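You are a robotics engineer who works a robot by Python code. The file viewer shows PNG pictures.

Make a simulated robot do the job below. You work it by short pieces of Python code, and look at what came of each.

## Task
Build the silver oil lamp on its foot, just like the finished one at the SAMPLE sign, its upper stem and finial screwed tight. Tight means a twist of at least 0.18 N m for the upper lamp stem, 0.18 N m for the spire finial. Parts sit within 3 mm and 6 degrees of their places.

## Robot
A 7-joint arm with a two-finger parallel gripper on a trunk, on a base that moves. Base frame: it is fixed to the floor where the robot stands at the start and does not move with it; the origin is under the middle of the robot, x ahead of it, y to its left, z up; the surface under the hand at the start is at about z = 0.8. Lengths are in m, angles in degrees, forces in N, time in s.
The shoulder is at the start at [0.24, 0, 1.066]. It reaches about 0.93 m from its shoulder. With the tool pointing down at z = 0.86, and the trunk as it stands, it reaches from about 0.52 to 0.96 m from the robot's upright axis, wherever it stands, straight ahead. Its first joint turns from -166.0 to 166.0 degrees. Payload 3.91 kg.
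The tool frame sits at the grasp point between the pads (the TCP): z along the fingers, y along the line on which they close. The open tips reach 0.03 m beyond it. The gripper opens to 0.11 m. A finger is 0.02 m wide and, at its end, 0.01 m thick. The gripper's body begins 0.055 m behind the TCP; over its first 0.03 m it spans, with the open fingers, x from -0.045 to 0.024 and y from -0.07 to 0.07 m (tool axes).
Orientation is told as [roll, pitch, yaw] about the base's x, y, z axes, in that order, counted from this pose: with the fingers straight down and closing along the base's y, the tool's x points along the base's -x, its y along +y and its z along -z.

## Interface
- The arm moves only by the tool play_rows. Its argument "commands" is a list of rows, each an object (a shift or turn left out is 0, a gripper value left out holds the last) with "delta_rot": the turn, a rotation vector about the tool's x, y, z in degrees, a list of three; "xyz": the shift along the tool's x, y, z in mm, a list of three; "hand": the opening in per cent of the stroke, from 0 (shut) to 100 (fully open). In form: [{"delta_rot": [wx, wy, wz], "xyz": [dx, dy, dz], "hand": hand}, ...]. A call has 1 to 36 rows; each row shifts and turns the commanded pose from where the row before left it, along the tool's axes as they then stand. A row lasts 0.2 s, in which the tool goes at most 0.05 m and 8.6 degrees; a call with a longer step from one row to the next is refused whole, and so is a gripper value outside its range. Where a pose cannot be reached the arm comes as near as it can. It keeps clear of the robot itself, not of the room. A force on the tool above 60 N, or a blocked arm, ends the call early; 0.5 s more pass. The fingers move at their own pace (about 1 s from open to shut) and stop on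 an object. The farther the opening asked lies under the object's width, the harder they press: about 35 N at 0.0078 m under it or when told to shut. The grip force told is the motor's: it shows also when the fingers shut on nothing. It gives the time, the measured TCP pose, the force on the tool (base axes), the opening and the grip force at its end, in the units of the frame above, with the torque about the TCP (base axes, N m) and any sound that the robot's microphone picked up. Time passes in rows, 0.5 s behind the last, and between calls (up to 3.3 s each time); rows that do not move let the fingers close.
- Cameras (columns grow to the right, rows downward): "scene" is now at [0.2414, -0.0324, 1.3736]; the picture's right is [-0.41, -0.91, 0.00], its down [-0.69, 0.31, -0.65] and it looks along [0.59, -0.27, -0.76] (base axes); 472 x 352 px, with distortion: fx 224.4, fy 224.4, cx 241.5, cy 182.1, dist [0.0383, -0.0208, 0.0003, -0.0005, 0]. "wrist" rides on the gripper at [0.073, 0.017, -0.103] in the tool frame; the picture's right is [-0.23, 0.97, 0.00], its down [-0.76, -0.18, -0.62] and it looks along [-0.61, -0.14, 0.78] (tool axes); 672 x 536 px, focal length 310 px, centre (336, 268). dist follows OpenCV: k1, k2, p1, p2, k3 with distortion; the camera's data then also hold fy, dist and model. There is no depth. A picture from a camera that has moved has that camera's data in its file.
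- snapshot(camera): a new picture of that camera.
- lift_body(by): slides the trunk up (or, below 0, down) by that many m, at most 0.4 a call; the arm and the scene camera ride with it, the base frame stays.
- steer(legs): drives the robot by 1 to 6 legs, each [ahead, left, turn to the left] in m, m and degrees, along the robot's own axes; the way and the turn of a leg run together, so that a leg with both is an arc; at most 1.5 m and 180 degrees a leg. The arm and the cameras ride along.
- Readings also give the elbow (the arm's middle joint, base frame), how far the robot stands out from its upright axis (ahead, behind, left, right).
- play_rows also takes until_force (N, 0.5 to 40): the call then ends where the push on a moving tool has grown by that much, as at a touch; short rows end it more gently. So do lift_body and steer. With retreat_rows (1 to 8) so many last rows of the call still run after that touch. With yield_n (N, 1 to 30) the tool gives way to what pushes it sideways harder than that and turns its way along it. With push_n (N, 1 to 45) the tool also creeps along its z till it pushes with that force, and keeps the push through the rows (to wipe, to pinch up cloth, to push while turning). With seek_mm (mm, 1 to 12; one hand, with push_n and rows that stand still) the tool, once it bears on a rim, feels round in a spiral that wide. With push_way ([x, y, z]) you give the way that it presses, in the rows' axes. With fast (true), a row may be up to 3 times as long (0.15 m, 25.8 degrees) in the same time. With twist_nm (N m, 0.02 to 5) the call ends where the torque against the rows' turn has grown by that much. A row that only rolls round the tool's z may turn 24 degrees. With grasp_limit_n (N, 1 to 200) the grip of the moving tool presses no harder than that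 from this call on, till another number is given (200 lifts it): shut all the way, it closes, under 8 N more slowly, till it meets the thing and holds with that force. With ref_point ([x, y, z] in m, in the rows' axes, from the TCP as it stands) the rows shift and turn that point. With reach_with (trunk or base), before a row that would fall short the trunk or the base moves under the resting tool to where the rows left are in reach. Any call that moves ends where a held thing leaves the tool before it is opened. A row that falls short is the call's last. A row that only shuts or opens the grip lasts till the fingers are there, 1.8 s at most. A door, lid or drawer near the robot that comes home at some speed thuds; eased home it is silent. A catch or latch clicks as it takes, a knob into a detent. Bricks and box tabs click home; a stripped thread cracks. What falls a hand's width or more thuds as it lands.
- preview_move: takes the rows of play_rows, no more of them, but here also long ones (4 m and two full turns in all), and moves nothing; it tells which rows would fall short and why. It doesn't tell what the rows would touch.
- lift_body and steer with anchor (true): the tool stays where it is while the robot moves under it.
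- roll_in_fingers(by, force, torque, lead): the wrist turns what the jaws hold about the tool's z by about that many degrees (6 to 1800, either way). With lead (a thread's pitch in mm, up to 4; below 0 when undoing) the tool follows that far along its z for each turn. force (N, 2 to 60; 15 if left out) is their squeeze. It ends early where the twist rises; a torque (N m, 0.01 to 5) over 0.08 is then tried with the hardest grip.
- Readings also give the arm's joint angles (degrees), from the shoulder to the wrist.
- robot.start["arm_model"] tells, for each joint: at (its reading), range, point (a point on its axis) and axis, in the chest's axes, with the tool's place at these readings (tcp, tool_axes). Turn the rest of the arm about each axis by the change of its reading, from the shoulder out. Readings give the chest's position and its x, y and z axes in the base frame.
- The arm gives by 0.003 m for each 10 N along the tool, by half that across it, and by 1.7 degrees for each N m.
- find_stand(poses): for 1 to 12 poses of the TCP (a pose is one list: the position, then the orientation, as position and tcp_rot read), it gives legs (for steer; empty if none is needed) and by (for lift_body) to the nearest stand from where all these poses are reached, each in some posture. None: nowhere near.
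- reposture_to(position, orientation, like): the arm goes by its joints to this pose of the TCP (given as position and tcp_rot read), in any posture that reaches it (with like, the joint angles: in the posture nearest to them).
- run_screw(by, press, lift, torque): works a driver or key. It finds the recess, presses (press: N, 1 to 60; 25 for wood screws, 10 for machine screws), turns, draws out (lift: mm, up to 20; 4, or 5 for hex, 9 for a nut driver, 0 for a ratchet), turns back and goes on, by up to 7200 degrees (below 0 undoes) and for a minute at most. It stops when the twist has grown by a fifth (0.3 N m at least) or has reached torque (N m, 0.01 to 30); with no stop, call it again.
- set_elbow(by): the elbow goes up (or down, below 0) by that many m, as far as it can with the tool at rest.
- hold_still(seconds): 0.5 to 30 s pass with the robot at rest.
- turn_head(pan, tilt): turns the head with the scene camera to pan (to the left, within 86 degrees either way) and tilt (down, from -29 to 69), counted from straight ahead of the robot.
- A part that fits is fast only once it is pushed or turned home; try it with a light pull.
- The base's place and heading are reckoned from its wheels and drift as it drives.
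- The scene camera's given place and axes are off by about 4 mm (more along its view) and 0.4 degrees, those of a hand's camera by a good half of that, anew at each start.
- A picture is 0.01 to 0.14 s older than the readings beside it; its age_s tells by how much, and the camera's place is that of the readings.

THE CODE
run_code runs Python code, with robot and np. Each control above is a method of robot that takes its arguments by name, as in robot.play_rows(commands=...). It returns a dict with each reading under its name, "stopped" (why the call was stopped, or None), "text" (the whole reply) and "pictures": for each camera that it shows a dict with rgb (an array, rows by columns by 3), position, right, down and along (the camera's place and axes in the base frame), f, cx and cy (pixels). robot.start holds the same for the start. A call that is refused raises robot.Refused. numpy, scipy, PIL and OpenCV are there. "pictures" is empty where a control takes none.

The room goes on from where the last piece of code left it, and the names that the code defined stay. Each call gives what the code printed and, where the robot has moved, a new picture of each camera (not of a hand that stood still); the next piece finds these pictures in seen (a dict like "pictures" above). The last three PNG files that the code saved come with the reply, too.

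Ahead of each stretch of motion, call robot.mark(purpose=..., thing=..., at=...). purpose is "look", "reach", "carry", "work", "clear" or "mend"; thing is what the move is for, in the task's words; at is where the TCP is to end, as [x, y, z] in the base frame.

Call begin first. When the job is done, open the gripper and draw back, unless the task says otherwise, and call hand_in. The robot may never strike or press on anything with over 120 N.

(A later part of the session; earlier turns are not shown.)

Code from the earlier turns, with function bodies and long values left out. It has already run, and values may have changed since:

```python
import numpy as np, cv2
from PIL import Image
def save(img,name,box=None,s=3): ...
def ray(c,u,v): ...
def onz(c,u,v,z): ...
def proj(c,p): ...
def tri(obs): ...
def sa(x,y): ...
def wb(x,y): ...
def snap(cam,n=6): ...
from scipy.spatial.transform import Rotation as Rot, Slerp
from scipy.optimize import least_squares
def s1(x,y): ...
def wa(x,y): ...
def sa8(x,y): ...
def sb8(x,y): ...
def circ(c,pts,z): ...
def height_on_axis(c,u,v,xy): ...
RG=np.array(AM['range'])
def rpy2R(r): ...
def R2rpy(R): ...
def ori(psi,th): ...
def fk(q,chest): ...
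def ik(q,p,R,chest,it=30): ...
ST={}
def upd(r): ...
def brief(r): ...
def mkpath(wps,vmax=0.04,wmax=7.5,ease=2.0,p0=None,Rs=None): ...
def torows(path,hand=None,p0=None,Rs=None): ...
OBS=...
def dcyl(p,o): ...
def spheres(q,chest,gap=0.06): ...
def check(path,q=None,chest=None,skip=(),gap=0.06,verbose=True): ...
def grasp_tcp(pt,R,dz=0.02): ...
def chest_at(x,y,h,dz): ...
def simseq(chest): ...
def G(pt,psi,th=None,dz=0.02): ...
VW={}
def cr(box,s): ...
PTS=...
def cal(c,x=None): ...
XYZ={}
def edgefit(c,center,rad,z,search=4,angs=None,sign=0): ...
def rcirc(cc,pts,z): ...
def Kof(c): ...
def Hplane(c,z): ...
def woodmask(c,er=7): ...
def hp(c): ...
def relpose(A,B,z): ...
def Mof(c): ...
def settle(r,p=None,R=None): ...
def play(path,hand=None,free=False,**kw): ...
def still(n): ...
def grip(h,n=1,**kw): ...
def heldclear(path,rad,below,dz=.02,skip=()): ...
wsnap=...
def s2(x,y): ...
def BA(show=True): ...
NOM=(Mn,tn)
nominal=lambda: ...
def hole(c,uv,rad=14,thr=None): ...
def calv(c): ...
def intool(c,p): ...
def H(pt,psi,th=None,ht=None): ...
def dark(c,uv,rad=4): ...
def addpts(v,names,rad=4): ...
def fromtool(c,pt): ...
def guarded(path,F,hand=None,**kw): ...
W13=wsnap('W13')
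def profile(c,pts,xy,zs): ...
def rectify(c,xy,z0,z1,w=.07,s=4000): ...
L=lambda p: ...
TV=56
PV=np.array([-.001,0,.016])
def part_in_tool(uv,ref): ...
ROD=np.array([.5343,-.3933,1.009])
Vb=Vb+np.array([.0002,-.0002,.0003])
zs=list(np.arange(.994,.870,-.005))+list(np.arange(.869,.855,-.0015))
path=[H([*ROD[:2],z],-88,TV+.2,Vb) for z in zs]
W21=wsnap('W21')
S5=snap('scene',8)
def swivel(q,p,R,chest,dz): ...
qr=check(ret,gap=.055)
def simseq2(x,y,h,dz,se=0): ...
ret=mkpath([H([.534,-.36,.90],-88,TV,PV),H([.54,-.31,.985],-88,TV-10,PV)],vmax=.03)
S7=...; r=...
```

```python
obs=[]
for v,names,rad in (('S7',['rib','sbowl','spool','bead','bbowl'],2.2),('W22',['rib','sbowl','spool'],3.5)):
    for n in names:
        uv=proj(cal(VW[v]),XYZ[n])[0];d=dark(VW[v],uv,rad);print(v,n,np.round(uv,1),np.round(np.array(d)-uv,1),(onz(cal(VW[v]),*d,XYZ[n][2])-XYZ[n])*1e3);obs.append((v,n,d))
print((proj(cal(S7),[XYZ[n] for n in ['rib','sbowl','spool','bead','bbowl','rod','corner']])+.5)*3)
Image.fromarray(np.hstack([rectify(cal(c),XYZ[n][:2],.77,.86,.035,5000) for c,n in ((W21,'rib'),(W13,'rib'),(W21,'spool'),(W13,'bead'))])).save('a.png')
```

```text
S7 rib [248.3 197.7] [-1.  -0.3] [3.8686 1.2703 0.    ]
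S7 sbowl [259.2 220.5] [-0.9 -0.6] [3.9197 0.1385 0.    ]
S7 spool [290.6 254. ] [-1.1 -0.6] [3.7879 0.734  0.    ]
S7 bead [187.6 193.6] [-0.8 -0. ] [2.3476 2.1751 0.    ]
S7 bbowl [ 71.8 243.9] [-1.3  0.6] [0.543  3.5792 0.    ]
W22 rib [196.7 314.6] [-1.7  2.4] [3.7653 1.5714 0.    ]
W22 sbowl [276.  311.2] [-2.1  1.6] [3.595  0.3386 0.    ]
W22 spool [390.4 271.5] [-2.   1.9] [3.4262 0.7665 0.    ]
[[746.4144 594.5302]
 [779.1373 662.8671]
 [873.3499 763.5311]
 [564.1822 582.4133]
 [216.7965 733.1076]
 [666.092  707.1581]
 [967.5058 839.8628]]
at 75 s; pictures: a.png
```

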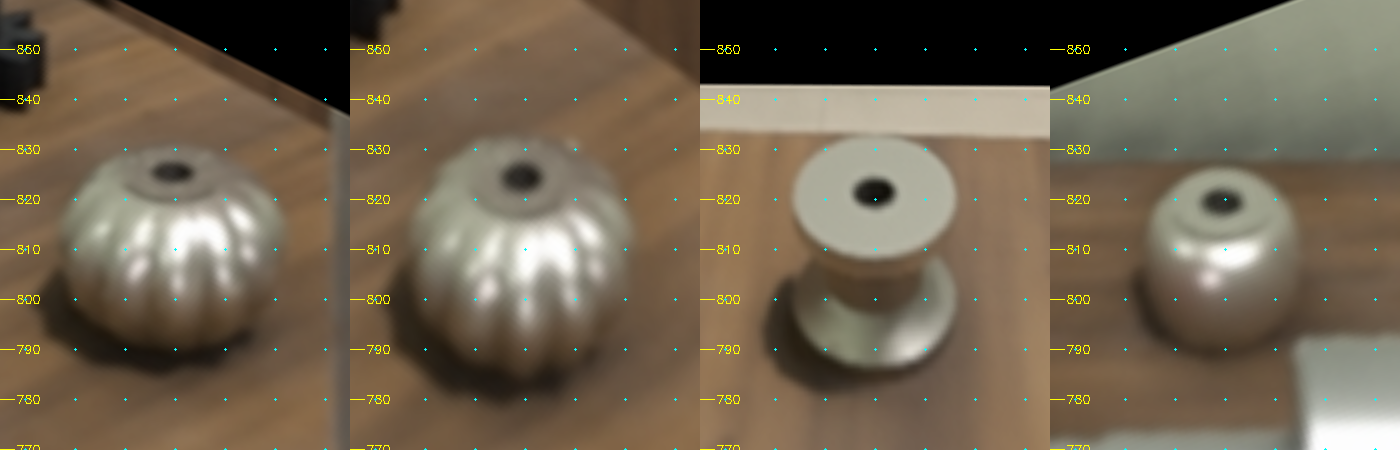

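```python
def T2(x,p):
    p=np.array(p,float);return Rot.from_euler('z',x[2]).apply(p)+[x[0],x[1],0]
f=least_squares(lambda x:np.concatenate([proj(cal(VW[v]),T2(x,XYZ[n]))[0]-d for v,n,d in obs]),[0,0,0],x_scale=.001);TX=f.x;print(TX,np.round(f.fun,1))
Dz=Rot.from_euler('z',TX[2]).as_matrix();done=set()
for v,c in VW.items():
    if v in('S7','W22') or id(c) in done: continue
    done.add(id(c));c['position']=T2(TX,c['position'])
    for k in('right','down','along'): c[k]=Dz@c[k]
    if 'tR' in c: c['tR']=Dz@c['tR']
for v,n,d in obs: PTS[n][v]=d
for k,o in OBS.items(): OBS[k]=tuple(T2(TX,[o[0],o[1],0])[:2])+o[2:]
for n in XYZ: XYZ[n]=T2(TX,XYZ[n])
addpts('W13',['rib','sbowl','spool','bead'],3.5);addpts('W21',['rib','sbowl','spool'],4.5)
PTS['rod']['W19']=(336.8,129.2);PTS['rod']['W13']=(294.8,172.0)
BA(['rib','sbowl','spool','bead','bbowl','rod','corner','knotA','knotC','knotD','stemtip','fintip'])
RB=XYZ['rib'].copy()
path=mkpath([([.60,-.63,1.02],ori(-85,16)),([*RB[:2],.93],ori(-70,0)),([*RB[:2],.885],ori(-70,0))],vmax=.036,wmax=6.5,ease=3)
q=check(path);t=robot.preview_move(commands=torows(path))['text'];print(t)
if t.startswith('every'):
    r=play(path,hand={0:55});W23=wsnap('W23');save(W23['rgb'],'a.png',(186,60,486,300),4)
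```

```text
[ 0.0006 -0.0017  0.0048] [-0.   0.  -0.1  0.2  0.2 -0.  -0.2 -0.1  0.2 -0.3 -0.1 -0.   0.3  0.5
 -0.2 -0.3]
rib [195.7  74.3] [0.5 1.1]
sbowl [288.1  93.8] [0.6 1.1]
spool [451.1  79.5] [-0.1  1. ]
bead [ 38.  234.4] [1.1 0.9]
rib [178.1  32.2] [0.  0.4]
sbowl [279.7  50.8] [0.5 0.7]
spool [474.2  30.3] [0.3 0.3]
w [-1.1616 -1.0007 -3.4957] [ 0.0351  0.0354 -0.1768] sd [0.2574 0.4897 1.0557] [0.0698 0.0661 0.0968]
s [-0.7338 -1.8906  1.289 ] [ 0.1879 -0.3224 -0.2948] fing [0.0091 0.03   0.0008]
{'S0': [0.2, 0.1, -0.1], 'S1': [0.2, -0.3, 0.3], 'S2': [-0.1, 0.2, -0.1], 'S3': [0.1, 0.2, -0.0], 'S7': [-0.1, -0.0, -0.0], 'W0': [-0.2, 0.1, 0.6], 'W1': [-0.3, -0.1, 0.5], 'W10': [0.5, 0.3, -0.3], 'W11': [0.2, -0.0, -0.4], 'W13': [-0.0, -0.2, 0.6], 'W15': [0.2, 0.2, -0.4], 'W19': [-0.2, -0.2, 0.1], 'W2': [0.2, 0.1, 0.3], 'W21': [0.1, -0.1, -0.1], 'W22': [-0.1, -0.0, -0.1], 'W4': [-0.2, -0.3, -0.5], 'W5': [-0.3, -0.3, -0.5], 'W6': [-0.1, -0.1, -0.4], 'W8': [0.5, 0.5, 0.3], 'W9': [-1.0, -0.1, 0.2]}
stemtip [ 0.6197 -0.0076  0.9143] [0.7 1.1 1.5] {'S0': [-0.0, -1.0], 'W0': [-0.1, 0.0], 'W15': [0.0, 0.1]}
fintip [ 0.6016 -0.0414  0.8765] [0.6 0.9 1.5] {'S0': [-0.1, 0.1], 'W0': [0.1, -0.0], 'W4': [0.1, -0.0], 'W15': [-0.0, -0.0]}
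knotA [0.8794 0.0383 0.7963] [1.5 1.1 2.2] {'W0': [-0.3, 0.1], 'W1': [-0.0, -0.5], 'W2': [0.1, 0.3], 'W4': [-0.3, 0.3]}
rod [ 0.5368 -0.3931  1.0095] [0.5 1.2 1.6] {'S0': [0.1, -0.0], 'S3': [0.1, -0.1], 'W9': [-0.3, 0.0], 'W10': [-0.1, -0.0], 'W19': [0.0, -0.1], 'W13': [0.1, 0.0]}
rib [ 0.6824 -0.6537  0.8254] [0.8 1.3 1.4] {'S0': [-0.0, 0.1], 'S3': [-0.1, -0.1], 'W9': [0.2, -0.1], 'W10': [-0.1, 0.3], 'W11': [-0.0, -0.0], 'S7': [-0.0, 0.0], 'W22': [-0.0, 0.0], 'W13': [-0.1, -0.2], 'W21': [0.1, 0.0]}
sbowl [ 0.5829 -0.6036  0.8196] [0.6 1.1 1.4] {'S0': [0.0, 0.3], 'S3': [-0.1, 0.1], 'W9': [0.2, -0.0], 'W10': [-0.0, 0.0], 'W11': [-0.0, -0.1], 'S7': [0.0, 0.2], 'W22': [0.2, -0.0], 'W13': [-0.2, -0.1], 'W21': [-0.1, 0.0]}
spool [ 0.4271 -0.5716  0.8217] [0.5 1.  1.4] {'S0': [-0.2, -0.1], 'S3': [-0.1, -0.1], 'W9': [0.3, 0.1], 'W10': [0.0, 0.0], 'W11': [-0.0, -0.1], 'S7': [0.1, 0.0], 'W22': [-0.1, -0.0], 'W13': [0.0, 0.0], 'W21': [-0.1, -0.0]}
bead [ 0.8769 -0.5056  0.8198] [2.4 1.6 2.3] {'S0': [-0.3, -0.3], 'S3': [-0.2, -0.1], 'W9': [0.1, -0.1], 'W10': [0.0, 0.4], 'W11': [0.2, -0.1], 'S7': [-0.2, -0.1], 'W13': [-0.1, -0.2]}
corner [ 0.3176 -0.5827  0.796 ] [1.1 1.8 2.3] {'S3': [0.0, 0.1], 'W9': [0.3, -0.2], 'W10': [-0.2, -0.1], 'W11': [-0.1, 0.4]}
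knotC [ 0.3856 -0.5682  0.7968] [1.  2.7 3.1] {'S3': [-0.0, 0.0], 'W9': [-0.0, -0.0]}
knotD [ 0.4039 -0.4064  0.798 ] [0.9 1.7 3.1] {'S3': [0.1, -0.0], 'W9': [-0.0, 0.0]}
bbowl [ 0.963  -0.1132  0.8216] [1.7 1.2 1.6] {'W4': [-0.2, 0.2], 'W15': [0.1, -0.2], 'S7': [0.1, -0.1]}
rows 14 ikerr 0.0001 q [ -4. 102. 119.  73.  69.  67. -15.] elbow [ 0.6218 -0.3212  1.2191] [((0.08, 'upper', 13), 'sample'), ((0.091, 'finger', 13), 'roll1'), ((0.097, 'finger', 13), 'roll2'), ((0.107, 'elbow', 13), 'sample_sb')]
every row is in reach
reading-cmd [ 0.9  1.4 -2. ] cam-cmd [ 0.6  1.6 -1.6] fk-cmd [ 1.1  0.8 -1. ] rot [ 0.37  0.07 -0.05]
{'stopped': None, 'time_s': 78.1, 'position': [0.6833, -0.6523, 0.883], 'tcp_rot': [0.0, -0.3, 110.1], 'wrist_force': [0.4, -0.4, 0.0], 'ft_torque': [0.02, 0.0, -0.06], 'finger_gap': 0.0616, 'grip_force': 0.0, 'joint angles': [-6.1, 96.1, 110.1, 72.9, 77.7, 73.0, -17.0], 'elbow': [0.6336, -0.3103, 1.1869], 'chest position': [0.2049, -0.1341, 1.162]} {"joints allow a turn about the tool's z of": [190.0, -170.0]}
at 78 s; pictures: scene, wrist, a.png
```

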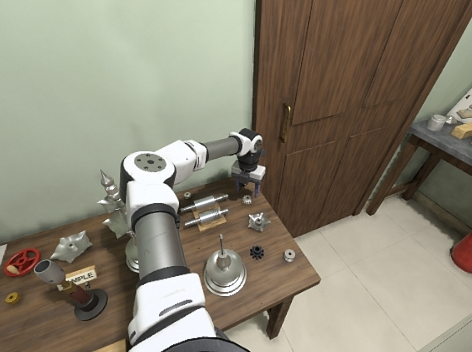

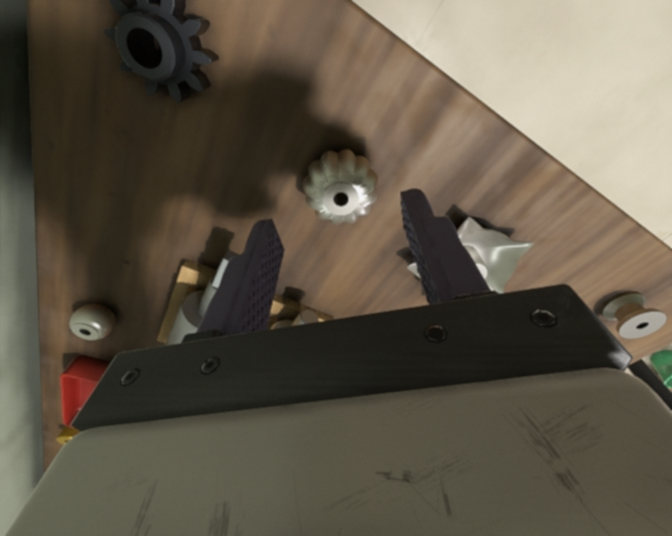

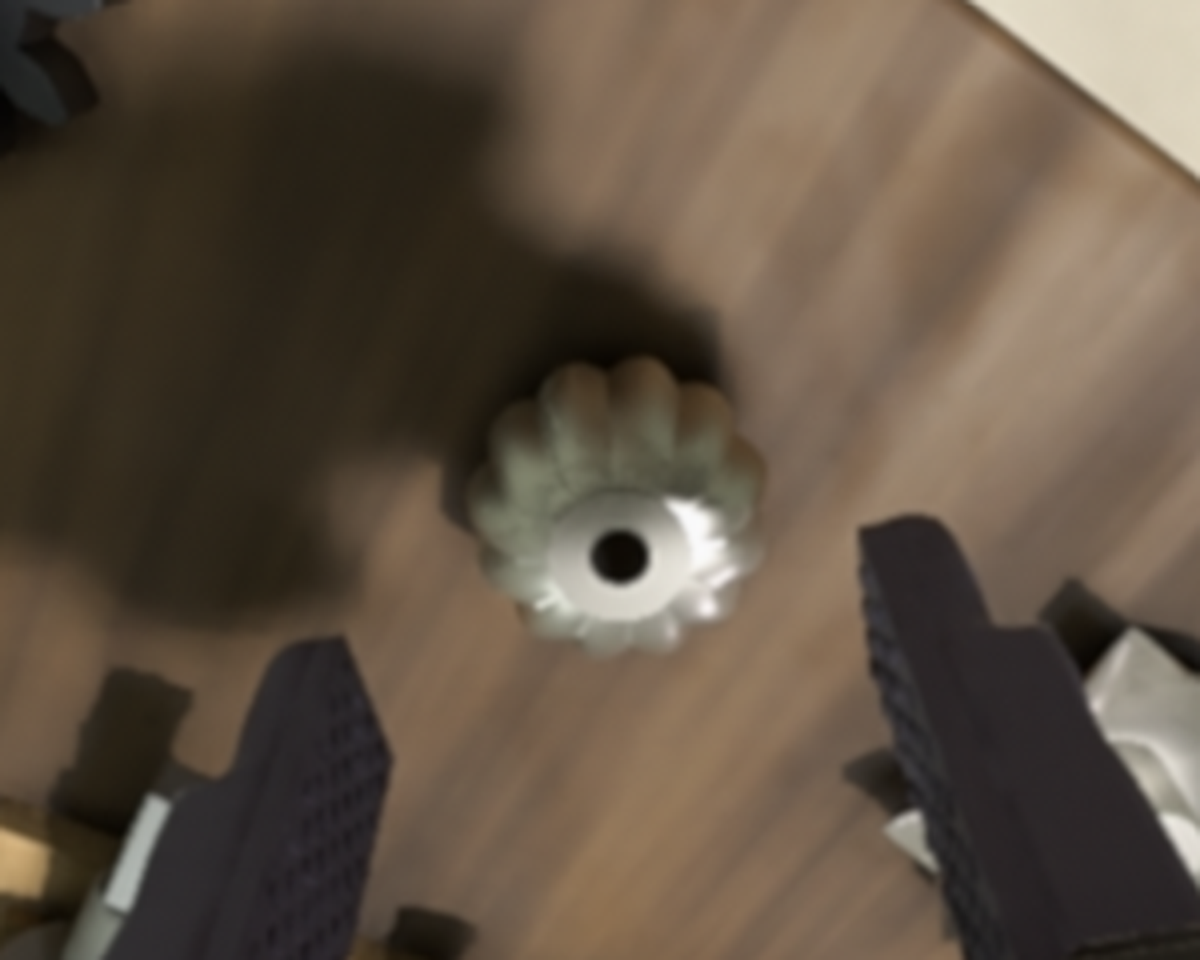

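```python
def blend(k=.5): ST['p']=ST['p']+k*(ST['pe']-ST['p'])
def here(c):
    """the wrist picture c, placed at the tracked tool pose"""
    d=dict(c);d['position']=ST['p']+ST['Re']@NOM[1];return cal(d)
blend(.65)
addpts('W23',['rib','bead','spool'],5)
BA(['rib','bead','spool'])
RB=onz(here(W23),*PTS['rib']['W23'],XYZ['rib'][2]);print(RB)
Rr=ori(-70,0)
path=mkpath([([*RB[:2],.86],Rr),([*RB[:2],.8345],Rr)],vmax=.016);check(path)
r=play(path)
r=guarded([(np.r_[RB[:2],z],Rr) for z in np.arange(.833,.8279,-.00125)],2.5)
W24=wsnap('W24');save(W24['rgb'],'a.png',(186,130,486,370),4)
```

```text
rib [338.3 194.5] [2.3 2.5]
bead [ 84.3 328.5] [0.8 3.3]
spool [639.3 322.3] [2.6 2.9]
w [-1.1972 -1.02   -3.5216] [ 0.0646  0.0451 -0.1696] sd [0.2402 0.4786 0.8734] [0.0698 0.0612 0.079 ]
s [-0.8647 -2.0087  1.1398] [ 0.1916 -0.3034 -0.3034] fing [0.0091 0.0302 0.0008]
{'S0': [0.2, 0.1, -0.1], 'S1': [0.2, -0.3, 0.3], 'S2': [-0.1, 0.2, -0.1], 'S3': [0.1, 0.1, -0.0], 'S7': [-0.0, 0.0, -0.0], 'W0': [-0.0, 0.0, 0.8], 'W1': [-0.3, -0.1, 0.5], 'W10': [0.4, 0.2, -0.2], 'W11': [0.0, 0.0, -0.4], 'W13': [-0.2, -0.2, 0.9], 'W15': [0.2, 0.2, -0.4], 'W19': [-0.3, -0.2, 0.2], 'W2': [0.2, 0.0, 0.3], 'W21': [-0.0, -0.2, 0.2], 'W22': [-0.0, 0.3, -0.1], 'W23': [0.7, 0.0, -1.2], 'W4': [-0.3, -0.3, -0.4], 'W5': [-0.3, -0.2, -0.5], 'W6': [-0.1, -0.1, -0.4], 'W8': [0.5, 0.6, 0.3], 'W9': [-1.1, -0.2, 0.2]}
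rib [ 0.6819 -0.6534  0.8262] [0.6 0.6 0.8] {'S0': [-0.0, 0.1], 'S3': [-0.1, -0.0], 'W9': [0.2, -0.2], 'W10': [-0.0, 0.2], 'W11': [0.0, -0.1], 'S7': [-0.0, 0.1], 'W22': [-0.0, 0.0], 'W13': [-0.0, -0.2], 'W21': [0.1, 0.0], 'W23': [-0.1, 0.0]}
spool [ 0.4271 -0.5712  0.8228] [0.5 0.6 0.8] {'S0': [-0.2, -0.2], 'S3': [-0.1, -0.2], 'W9': [0.3, 0.1], 'W10': [0.1, -0.0], 'W11': [0.0, -0.1], 'S7': [0.1, -0.0], 'W22': [-0.0, 0.1], 'W13': [0.1, 0.0], 'W21': [0.0, -0.2], 'W23': [-0.1, -0.2]}
bead [ 0.8754 -0.5052  0.8212] [0.9 0.7 0.9] {'S0': [-0.2, -0.3], 'S3': [-0.1, -0.1], 'W9': [0.2, -0.2], 'W10': [0.0, 0.4], 'W11': [0.1, -0.0], 'S7': [-0.2, -0.0], 'W13': [-0.2, -0.2], 'W23': [0.1, -0.1]}
[ 0.6813 -0.6527  0.8262]
rows 5 ikerr 0.0000 q [ -5.  92. 113.  71.  80.  69. -17.] elbow [ 0.6293 -0.316   1.1611] [((0.058, 'upper', 2), 'sample'), ((0.06, 'upper', 4), 'sample_sb'), ((0.066, 'body', 4), 'roll1'), ((0.07, 'body', 4), 'roll2')]
reading-cmd [ 0.5 -0.3  1.7] cam-cmd [ 1.4 -1.4 -0.7] fk-cmd [ 0.4 -1.4  1.4] rot [ 0.24  0.06 -0.07]
{'stopped': None, 'time_s': 79.5, 'position': [0.6818, -0.653, 0.8362], 'tcp_rot': [0.0, -0.3, 110.1], 'wrist_force': [0.3, -0.8, 0.2], 'ft_torque': [0.01, -0.02, -0.03], 'finger_gap': 0.0616, 'grip_force': 0.0, 'joint angles': [-4.7, 92.0, 112.5, 70.7, 80.2, 69.7, -16.9], 'elbow': [0.6287, -0.3173, 1.16], 'chest position': [0.2049, -0.1341, 1.162]} {"joints allow a turn about the tool's z of": [190.0, -160.0]}
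pose from readings [ 0.6812 -0.6524  0.8312] [ 0.6812 -0.6516  0.8293]
{'stopped': "stopped in row 5: the force on the tool changed by as much as was asked; the commanded pose now lies on the row's line, as far along as the tool got", 'time_s': 81.2, 'position': [0.6812, -0.6524, 0.8312], 'tcp_rot': [0.0, -0.3, 110.1], 'wrist_force': [-0.5, -0.2, 0.0], 'ft_torque': [0.03, 0.0, 0.01], 'finger_gap': 0.0616, 'grip_force': 0.0, 'joint angles': [-4.6, 91.6, 112.8, 70.6, 80.4, 69.3, -17.0], 'elbow': [0.6295, -0.3174, 1.1579], 'chest position': [0.2049, -0.1341, 1.162]} {"joints allow a turn about the tool's z of": [190.0, -160.0], 'stopped in row 5': "the force on the tool changed by as much as was asked; the commanded pose now lies on the row's line, as far along as the tool got"}
at 81 s; pictures: scene, wrist, a.png
```

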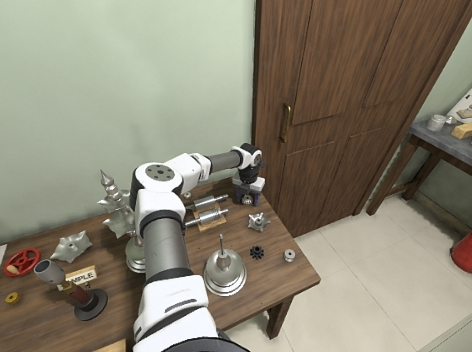

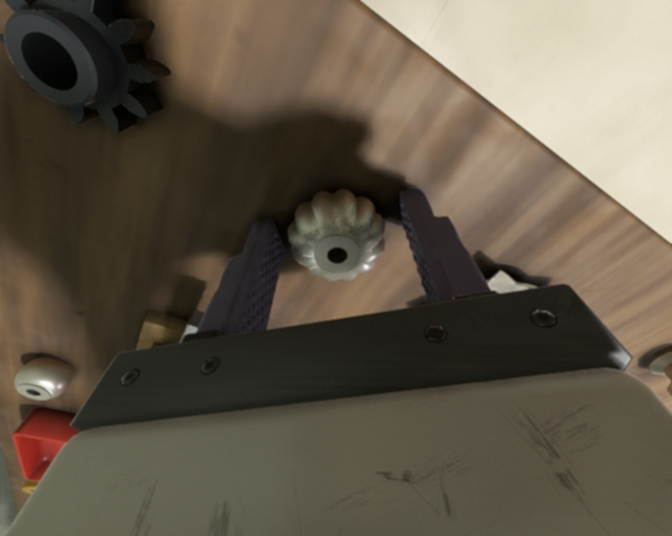

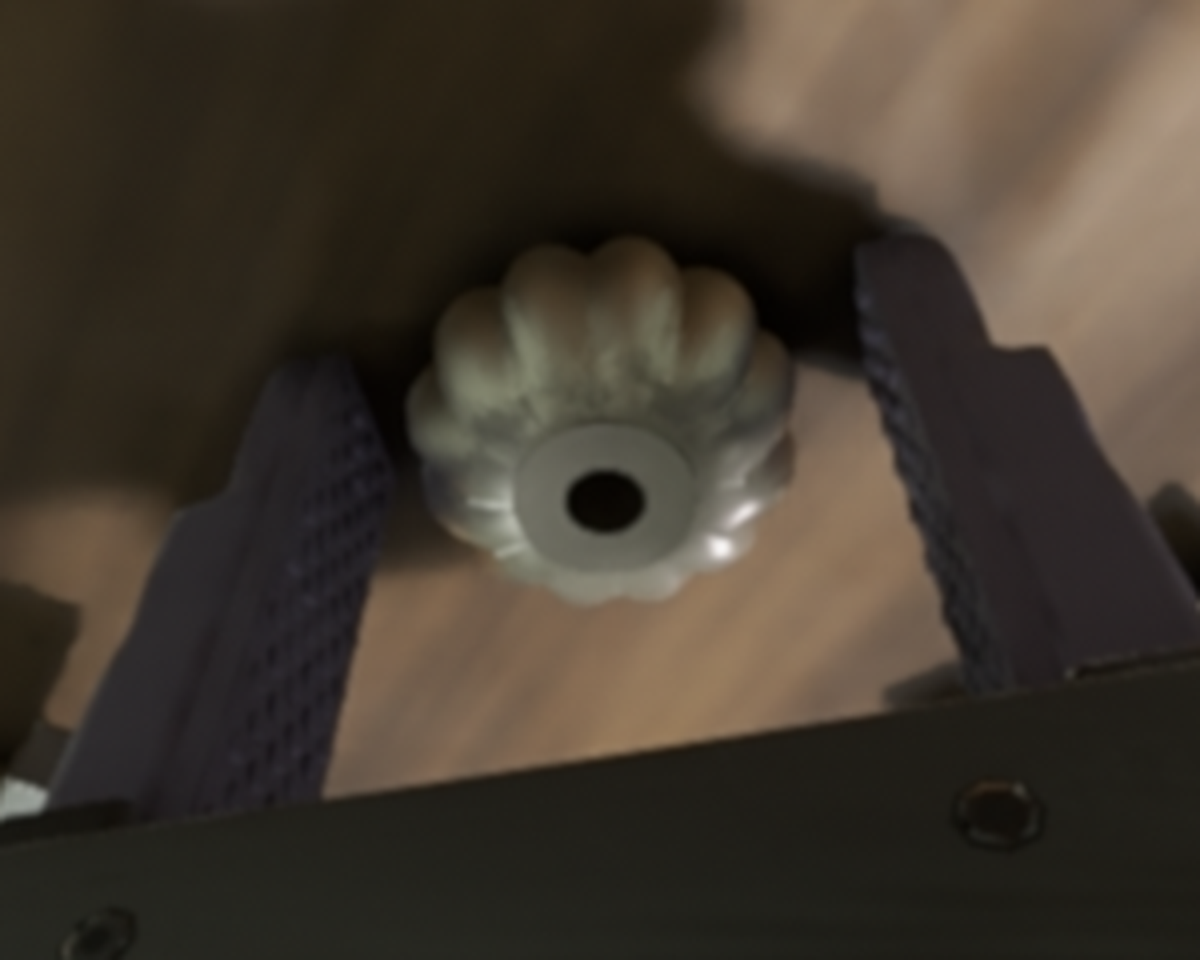

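```python
r=grip(0,n=3,grasp_limit_n=20)
W25=wsnap('W25');UP_T=ST['Re'].T@[0,0,1.];zg=ST['p'][2]
h0=hole(W25,(337,255),14);print(hole(W24,(337,255),14),h0)
robot.mark(purpose="carry",thing="ribbed ball of the lamp",at=[.5368,-.393,.955])
r=play(mkpath([(ST['p']+[0,0,.02],ST['R'])],vmax=.012))
W26=wsnap('W26');print(hole(W26,(337,255),14));save(W26['rgb'],'a.png',(186,130,486,370),4)
```

```text
reading-cmd [0.  0.3 1. ] cam-cmd [ 0.1  1.1 -0.9] fk-cmd [ 0.4 -0.4  0.4] rot [ 0.22  0.13 -0.04]
{'stopped': None, 'time_s': 83.4, 'position': [0.6813, -0.6524, 0.8313], 'tcp_rot': [0.0, -0.3, 110.1], 'wrist_force': [-0.7, 0.1, -0.4], 'ft_torque': [0.0, 0.0, 0.04], 'finger_gap': 0.0447, 'grip_force': 20.9, 'joint angles': [-4.7, 91.6, 112.8, 70.6, 80.4, 69.3, -17.0], 'elbow': [0.6295, -0.3174, 1.1579], 'chest position': [0.2049, -0.1341, 1.162]} {'mean force': [-0.24, 0.05, -0.17], "joints allow a turn about the tool's z of": [190.0, -160.0]}
(array([336.9855, 254.8972]), np.float64(17.71582859521031)) (array([338.6494, 254.5023]), np.float64(17.70072086676622))
reading-cmd [-2.  -0.4 -0.1] cam-cmd [-1.8  1.4 -1.6] fk-cmd [-2.5 -1.1 -0.4] rot [ 0.22  0.11 -0.06]
{'stopped': None, 'time_s': 84.5, 'position': [0.6793, -0.6531, 0.8502], 'tcp_rot': [0.0, -0.3, 110.1], 'wrist_force': [-0.3, 0.1, -0.6], 'ft_torque': [-0.01, 0.02, 0.02], 'finger_gap': 0.0447, 'grip_force': 20.4, 'joint angles': [-5.2, 93.3, 111.8, 72.1, 79.6, 70.6, -17.5], 'elbow': [0.6302, -0.3124, 1.1703], 'chest position': [0.2049, -0.1342, 1.162]} {"joints allow a turn about the tool's z of": [190.0, -160.0]}
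(array([338.651, 254.486]), np.float64(18.003654701356734))
at 85 s; pictures: scene, wrist, a.png
```

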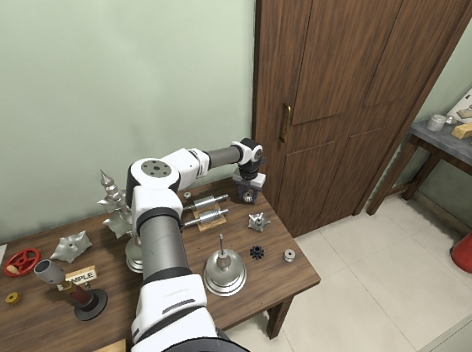

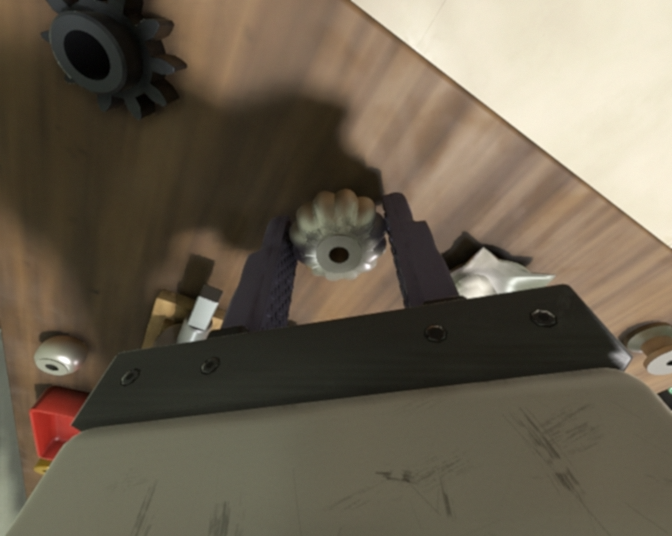

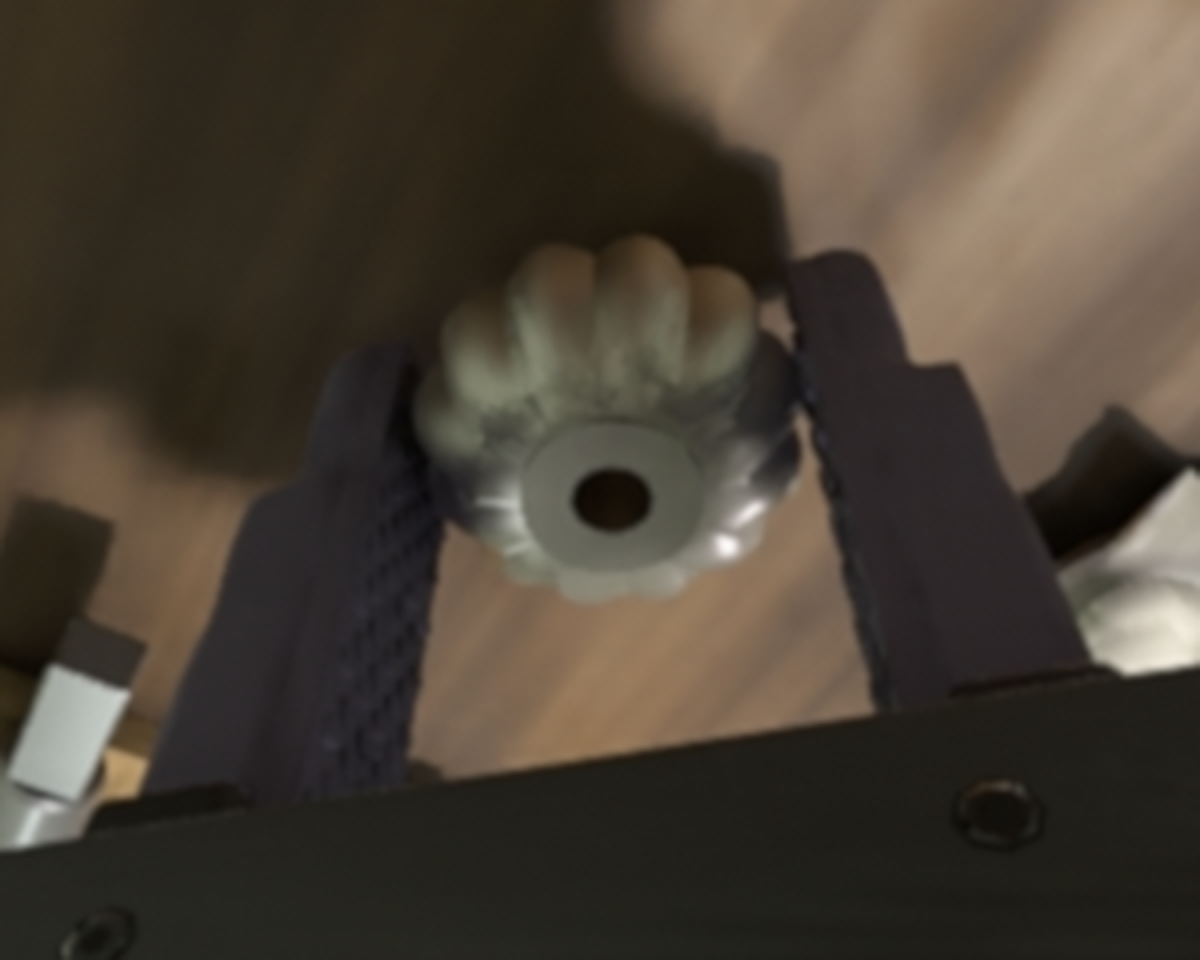

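```python
top=part_in_tool((338.65,254.5),np.array([0,0,.0038]));Bt=top-UP_T*.0265;print(top*1e3,Bt*1e3,UP_T)
ROD=XYZ['rod'].copy();print(ROD)
Rl=ori(-70,0)
path=mkpath([([.675,-.645,.92],Rl),([.60,-.51,1.07],Rl),([*ROD[:2],1.092],Rl)],vmax=.03,wmax=5,ease=4)
q=check(path,gap=.045);t=robot.preview_move(commands=torows(path+mkpath([([*ROD[:2],.955],Rl)],p0=path[-1][0],Rs=Rl)))['text'];print(t)
if t.startswith('every'):
    r=play(path);W27=wsnap('W27');print(hole(W27,(337,255),14));save(W27['rgb'],'a.png',(266,100,406,290),6);print(proj(cal(W27),ROD))
```

```text
[-1.1782  0.0165  3.8052] [-1.062  -0.0044 30.3049] [-0.0044  0.0008 -1.    ]
[ 0.5367 -0.3931  1.0099]
rows 18 ikerr 0.0001 q [-55. 118.  76. 133.  60.  80. -32.] elbow [ 0.5802 -0.0367  1.3406] [((0.054, 'finger', 16), 'rod'), ((0.057, 'upper', 0), 'sample'), ((0.067, 'elbow', 0), 'sample_sb'), ((0.082, 'body', 0), 'roll1')]
every row is in reach
reading-cmd [-1.1 -0.1 -1.2] cam-cmd [-0.5 -1.2 -1.6] fk-cmd [-1.  -0.2  0.8] rot [ 0.14 -0.04 -0.06]
{'stopped': None, 'time_s': 88.4, 'position': [0.5356, -0.3932, 1.0908], 'tcp_rot': [0.0, -0.2, 110.1], 'wrist_force': [-0.7, -0.2, -0.4], 'ft_torque': [0.03, -0.01, -0.03], 'finger_gap': 0.0447, 'grip_force': 20.7, 'joint angles': [-51.4, 107.8, 72.7, 132.8, 65.3, 90.1, -37.2], 'elbow': [0.6115, -0.0421, 1.2806], 'chest position': [0.2047, -0.1327, 1.163]} {"joints allow a turn about the tool's z of": [210.0, -140.0]}
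(array([338.6557, 254.1453]), np.float64(19.560699525670117))
[[337.1315 180.4626]]
at 88 s; pictures: scene, wrist, a.png
```

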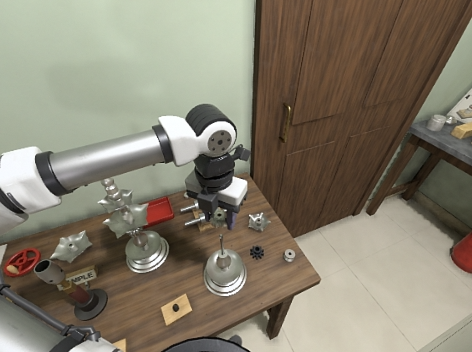

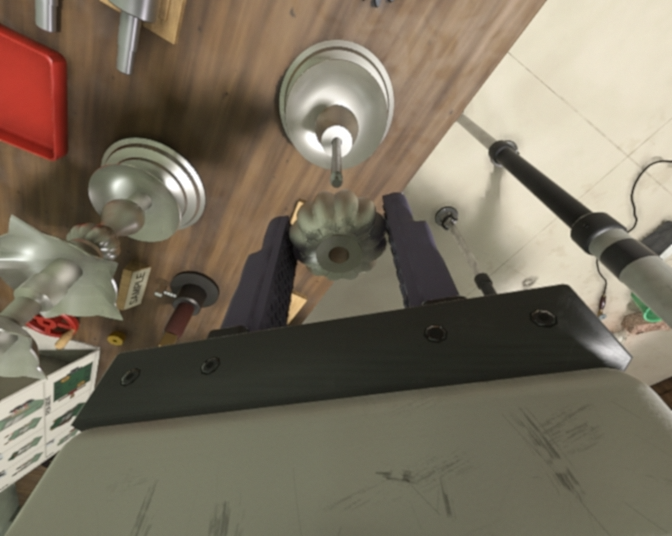

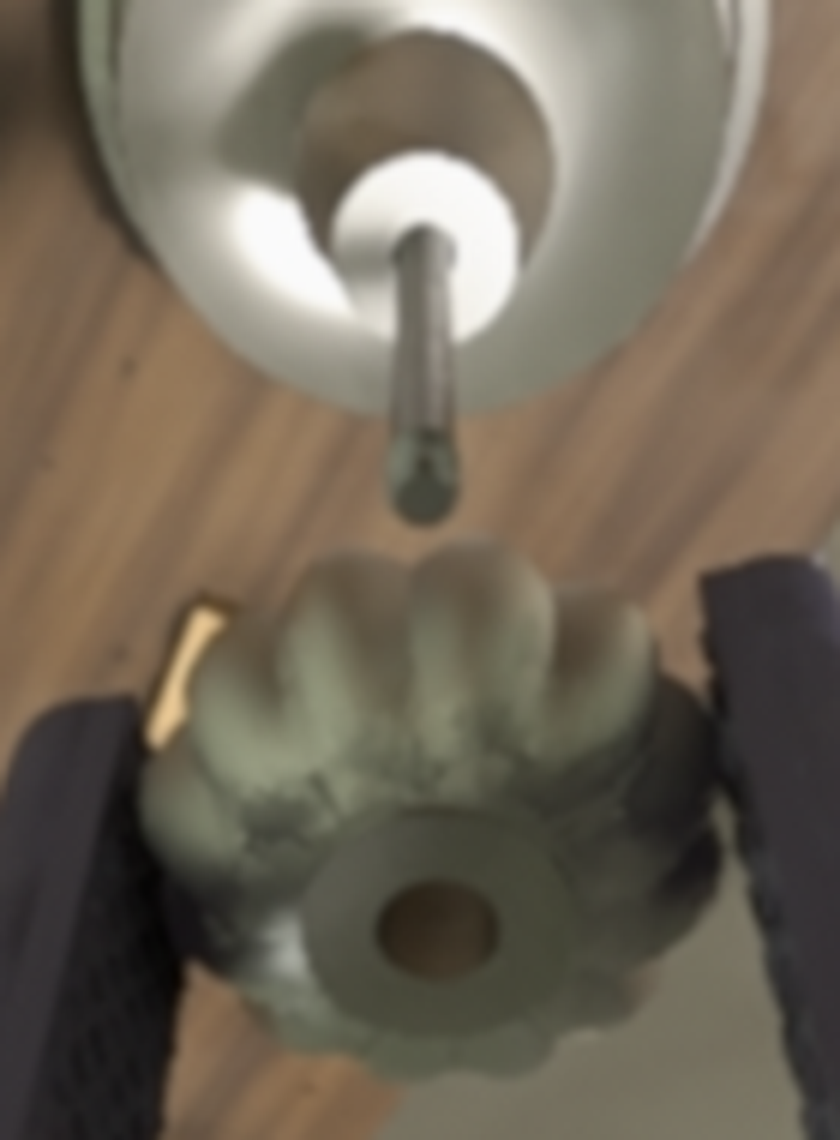

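```python
c27=cr((266,100),6)
PTS['rod']['W27']=c27(423,497);BA(['rod'])
def tip_from(c,uv,z):
    d=dict(c);p=ST['p'].copy();p[2]=.5*(ST['p'][2]+ST['pe'][2]);d['position']=p+ST['Re']@NOM[1];return onz(cal(d),*uv,z)
tip=tip_from(W27,c27(423,497),XYZ['rod'][2]);print(tip,tip_from(W27,c27(424.5,250),.922))
path=mkpath([H([*tip[:2],1.04],-70,0,Bt),H([*tip[:2],1.017],-70,0,Bt)],vmax=.016)
r=play(path)
r=guarded([H([*tip[:2],z],-70,0,Bt) for z in np.arange(1.0155,.9985,-.0015)],3)
print('bottom',ST['p']+ST['R']@Bt)
W28=wsnap('W28');print(hole(W28,(337,255),14));save(W28['rgb'],'a.png',(266,100,406,290),6)
```

```text
w [-1.2139 -0.924  -3.6971] [ 0.0744  0.0501 -0.1709] sd [0.2388 0.4667 0.837 ] [0.0691 0.061  0.0789]
s [-1.183  -2.3154  1.0357] [ 0.1752 -0.2899 -0.3139] fing [0.0091 0.0301 0.0008]
{'S0': [0.2, 0.1, -0.1], 'S1': [0.2, -0.3, 0.3], 'S2': [-0.1, 0.2, -0.1], 'S3': [0.1, 0.1, 0.0], 'S7': [-0.0, 0.0, -0.0], 'W0': [-0.0, 0.0, 0.8], 'W1': [-0.3, -0.1, 0.5], 'W10': [0.4, 0.3, -0.2], 'W11': [0.1, 0.1, -0.3], 'W13': [-0.1, -0.1, 1.0], 'W15': [0.2, 0.2, -0.4], 'W19': [-0.2, -0.3, 0.2], 'W2': [0.2, 0.1, 0.3], 'W21': [0.0, -0.2, 0.2], 'W22': [0.0, 0.3, -0.0], 'W23': [0.7, 0.1, -1.2], 'W27': [-0.5, -0.3, -0.1], 'W4': [-0.3, -0.3, -0.4], 'W5': [-0.3, -0.3, -0.5], 'W6': [-0.1, -0.1, -0.4], 'W8': [0.5, 0.6, 0.3], 'W9': [-1.0, -0.2, 0.2]}
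rod [ 0.5367 -0.3924  1.0107] [0.4 0.6 0.8] {'S0': [0.0, -0.1], 'S3': [0.1, -0.2], 'W9': [-0.3, -0.1], 'W10': [-0.0, 0.0], 'W19': [0.1, -0.1], 'W13': [0.1, 0.1], 'W27': [0.2, -0.1]}
[ 0.5376 -0.3919  1.0107] [ 0.5374 -0.3909  0.922 ]
reading-cmd [-1.4  0.3 -0. ] cam-cmd [ 0.4  0.4 -0.5] fk-cmd [-1.9  0.4  1. ] rot [0.13 0.08 0.03]
{'stopped': None, 'time_s': 89.9, 'position': [0.5365, -0.3925, 1.0473], 'tcp_rot': [0.0, -0.3, 110.1], 'wrist_force': [0.6, -0.1, -1.1], 'ft_torque': [-0.01, -0.01, 0.0], 'finger_gap': 0.0447, 'grip_force': 20.8, 'joint angles': [-51.0, 105.5, 79.3, 135.4, 71.4, 86.4, -38.3], 'elbow': [0.616, -0.0401, 1.2638], 'chest position': [0.2048, -0.1328, 1.163]} {"joints allow a turn about the tool's z of": [210.0, -140.0]}
reading-cmd [-0.3 -0.9  0.2] cam-cmd [-0.1 -0.5  0.1] fk-cmd [-0.8 -0.3  2.1] rot [ 0.28  0.11 -0.05]
{'stopped': None, 'time_s': 92.8, 'position': [0.5376, -0.3937, 1.0295], 'tcp_rot': [0.0, -0.4, 110.1], 'wrist_force': [-0.5, 0.4, -0.8], 'ft_torque': [0.04, 0.04, -0.01], 'finger_gap': 0.0447, 'grip_force': 20.4, 'joint angles': [-50.5, 104.7, 82.1, 135.9, 74.0, 85.1, -38.7], 'elbow': [0.6217, -0.0416, 1.2562], 'chest position': [0.2048, -0.1327, 1.163]} {"joints allow a turn about the tool's z of": [210.0, -140.0]}
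bottom [ 0.5376 -0.3919  0.999 ]
(array([338.4323, 254.4776]), np.float64(18.06550970397257))
at 93 s; pictures: scene, wrist, a.png
```

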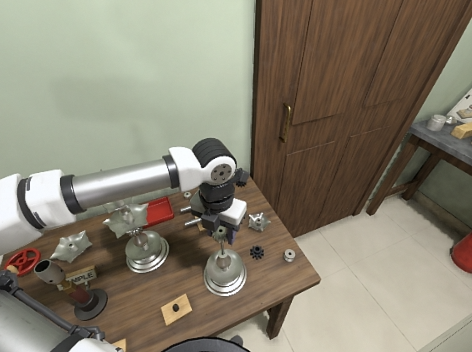

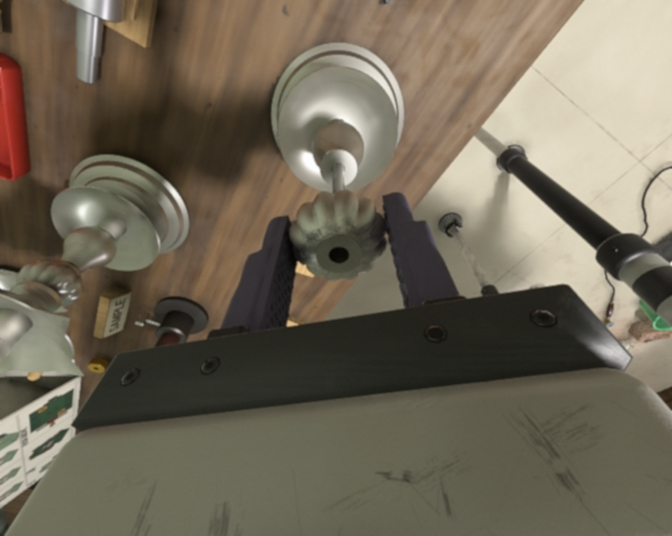

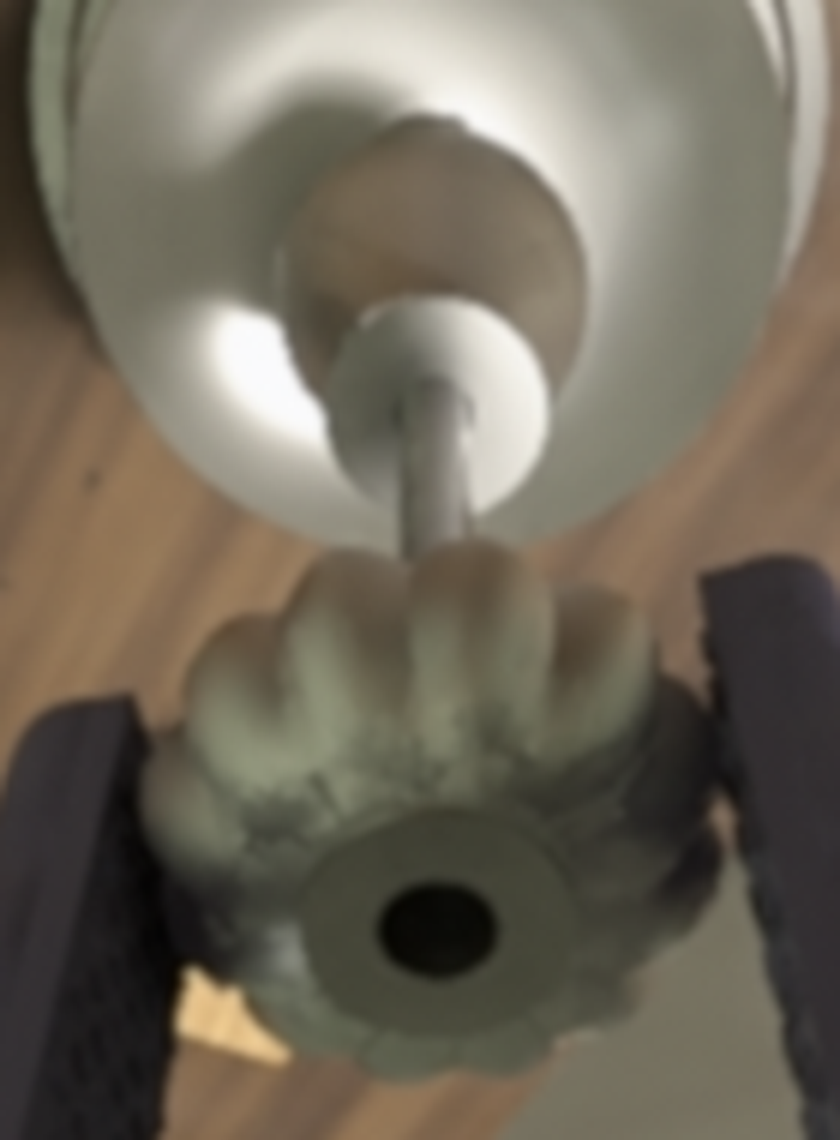

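```python
zs=list(np.arange(.994,.935,-.005))+[.935,.932,.930,.928]
r=guarded([H([*tip[:2],z],-70,0,Bt) for z in zs],5)
print('bottom',ST['p']+ST['R']@Bt)
W29=wsnap('W29');save(W29['rgb'],'b.png',(236,100,436,350),4)
if (ST['p']+ST['R']@Bt)[2]<.934:
    robot.mark(purpose="clear",thing="ribbed ball of the lamp",at=L(ST['p']+[.012,-.04,.05]))
    r=grip(52)
    SP=XYZ['spool'].copy();Rs=ori(-90,0)
    path=mkpath([(ST['p']+[.002,-.006,.02],ST['R']),(ST['p']+[.004,-.05,.05],ori(-73,0)),([.445,-.545,.96],ori(-86,0)),([*SP[:2],.88],Rs)],vmax=.034,wmax=6,ease=3)
    q=check(path,gap=.055);t=robot.preview_move(commands=torows(path))['text'];print(t)
    if t.startswith('every'):
        robot.mark(purpose="reach",thing="spool of the lamp",at=[*L(SP[:2]),.833])
        r=play(path,hand={5:45});W30=wsnap('W30');save(W30['rgb'],'a.png',(186,60,486,340),4)
```

```text
reading-cmd [-0.3 -1.1 -0.1] cam-cmd [ 0.2 -0.3  0.6] fk-cmd [-0.5 -0.1  2.2] rot [ 0.24  0.07 -0.08]
{'stopped': None, 'time_s': 96.3, 'position': [0.5376, -0.3939, 0.9582], 'tcp_rot': [0.0, -0.3, 110.1], 'wrist_force': [0.2, 0.8, -0.3], 'ft_torque': [0.01, -0.03, 0.0], 'finger_gap': 0.0447, 'grip_force': 20.5, 'joint angles': [-48.9, 100.1, 93.4, 137.4, 85.5, 80.4, -40.9], 'elbow': [0.6326, -0.0517, 1.2223], 'chest position': [0.2047, -0.1327, 1.1625]} {"joints allow a turn about the tool's z of": [210.0, -130.0]}
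bottom [ 0.5376 -0.3919  0.928 ]
reading-cmd [-0.3 -1.2 -0.3] cam-cmd [ 0.2 -0.3  0.3] fk-cmd [-0.5  0.2  1.7] rot [ 0.24  0.08 -0.07]
{'stopped': None, 'time_s': 97.3, 'position': [0.5376, -0.394, 0.958], 'tcp_rot': [0.0, -0.3, 110.1], 'wrist_force': [1.1, 0.3, -0.2], 'ft_torque': [-0.01, 0.03, 0.01], 'finger_gap': 0.0574, 'grip_force': 0.1, 'joint angles': [-48.9, 100.1, 93.5, 137.4, 85.5, 80.4, -40.9], 'elbow': [0.6326, -0.0517, 1.2223], 'chest position': [0.2048, -0.1328, 1.1625]} {'mean force': [-0.11, 0.19, -0.22], "joints allow a turn about the tool's z of": [210.0, -130.0]}
rows 12 ikerr 0.0000 q [ -9.  94. 104. 119.  94.  76. -43.] elbow [ 0.6378 -0.2919  1.1772] [((0.009, 'body', 0), 'rod'), ((0.015, 'finger', 0), 'vaseon'), ((0.046, 'upper', 10), 'sample'), ((0.062, 'upper', 11), 'sample_sb')]
every row is in reach
reading-cmd [ 0.4  1.  -0.8] cam-cmd [1.4 0.6 0.3] fk-cmd [ 0.8  0.4 -1.2] rot [ 0.02  0.13 -0.11]
{'stopped': None, 'time_s': 100.1, 'position': [0.4275, -0.5701, 0.8792], 'tcp_rot': [0.1, 0.0, 89.9], 'wrist_force': [0.5, 0.3, 1.0], 'ft_torque': [0.02, -0.02, -0.01], 'finger_gap': 0.0495, 'grip_force': 0.0, 'joint angles': [-9.4, 93.6, 104.4, 119.0, 93.8, 75.6, -42.7], 'elbow': [0.6385, -0.2911, 1.1753], 'chest position': [0.2049, -0.1336, 1.1614]} {"joints allow a turn about the tool's z of": [210.0, -130.0]}
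at 100 s; pictures: scene, wrist, b.png, a.png
```

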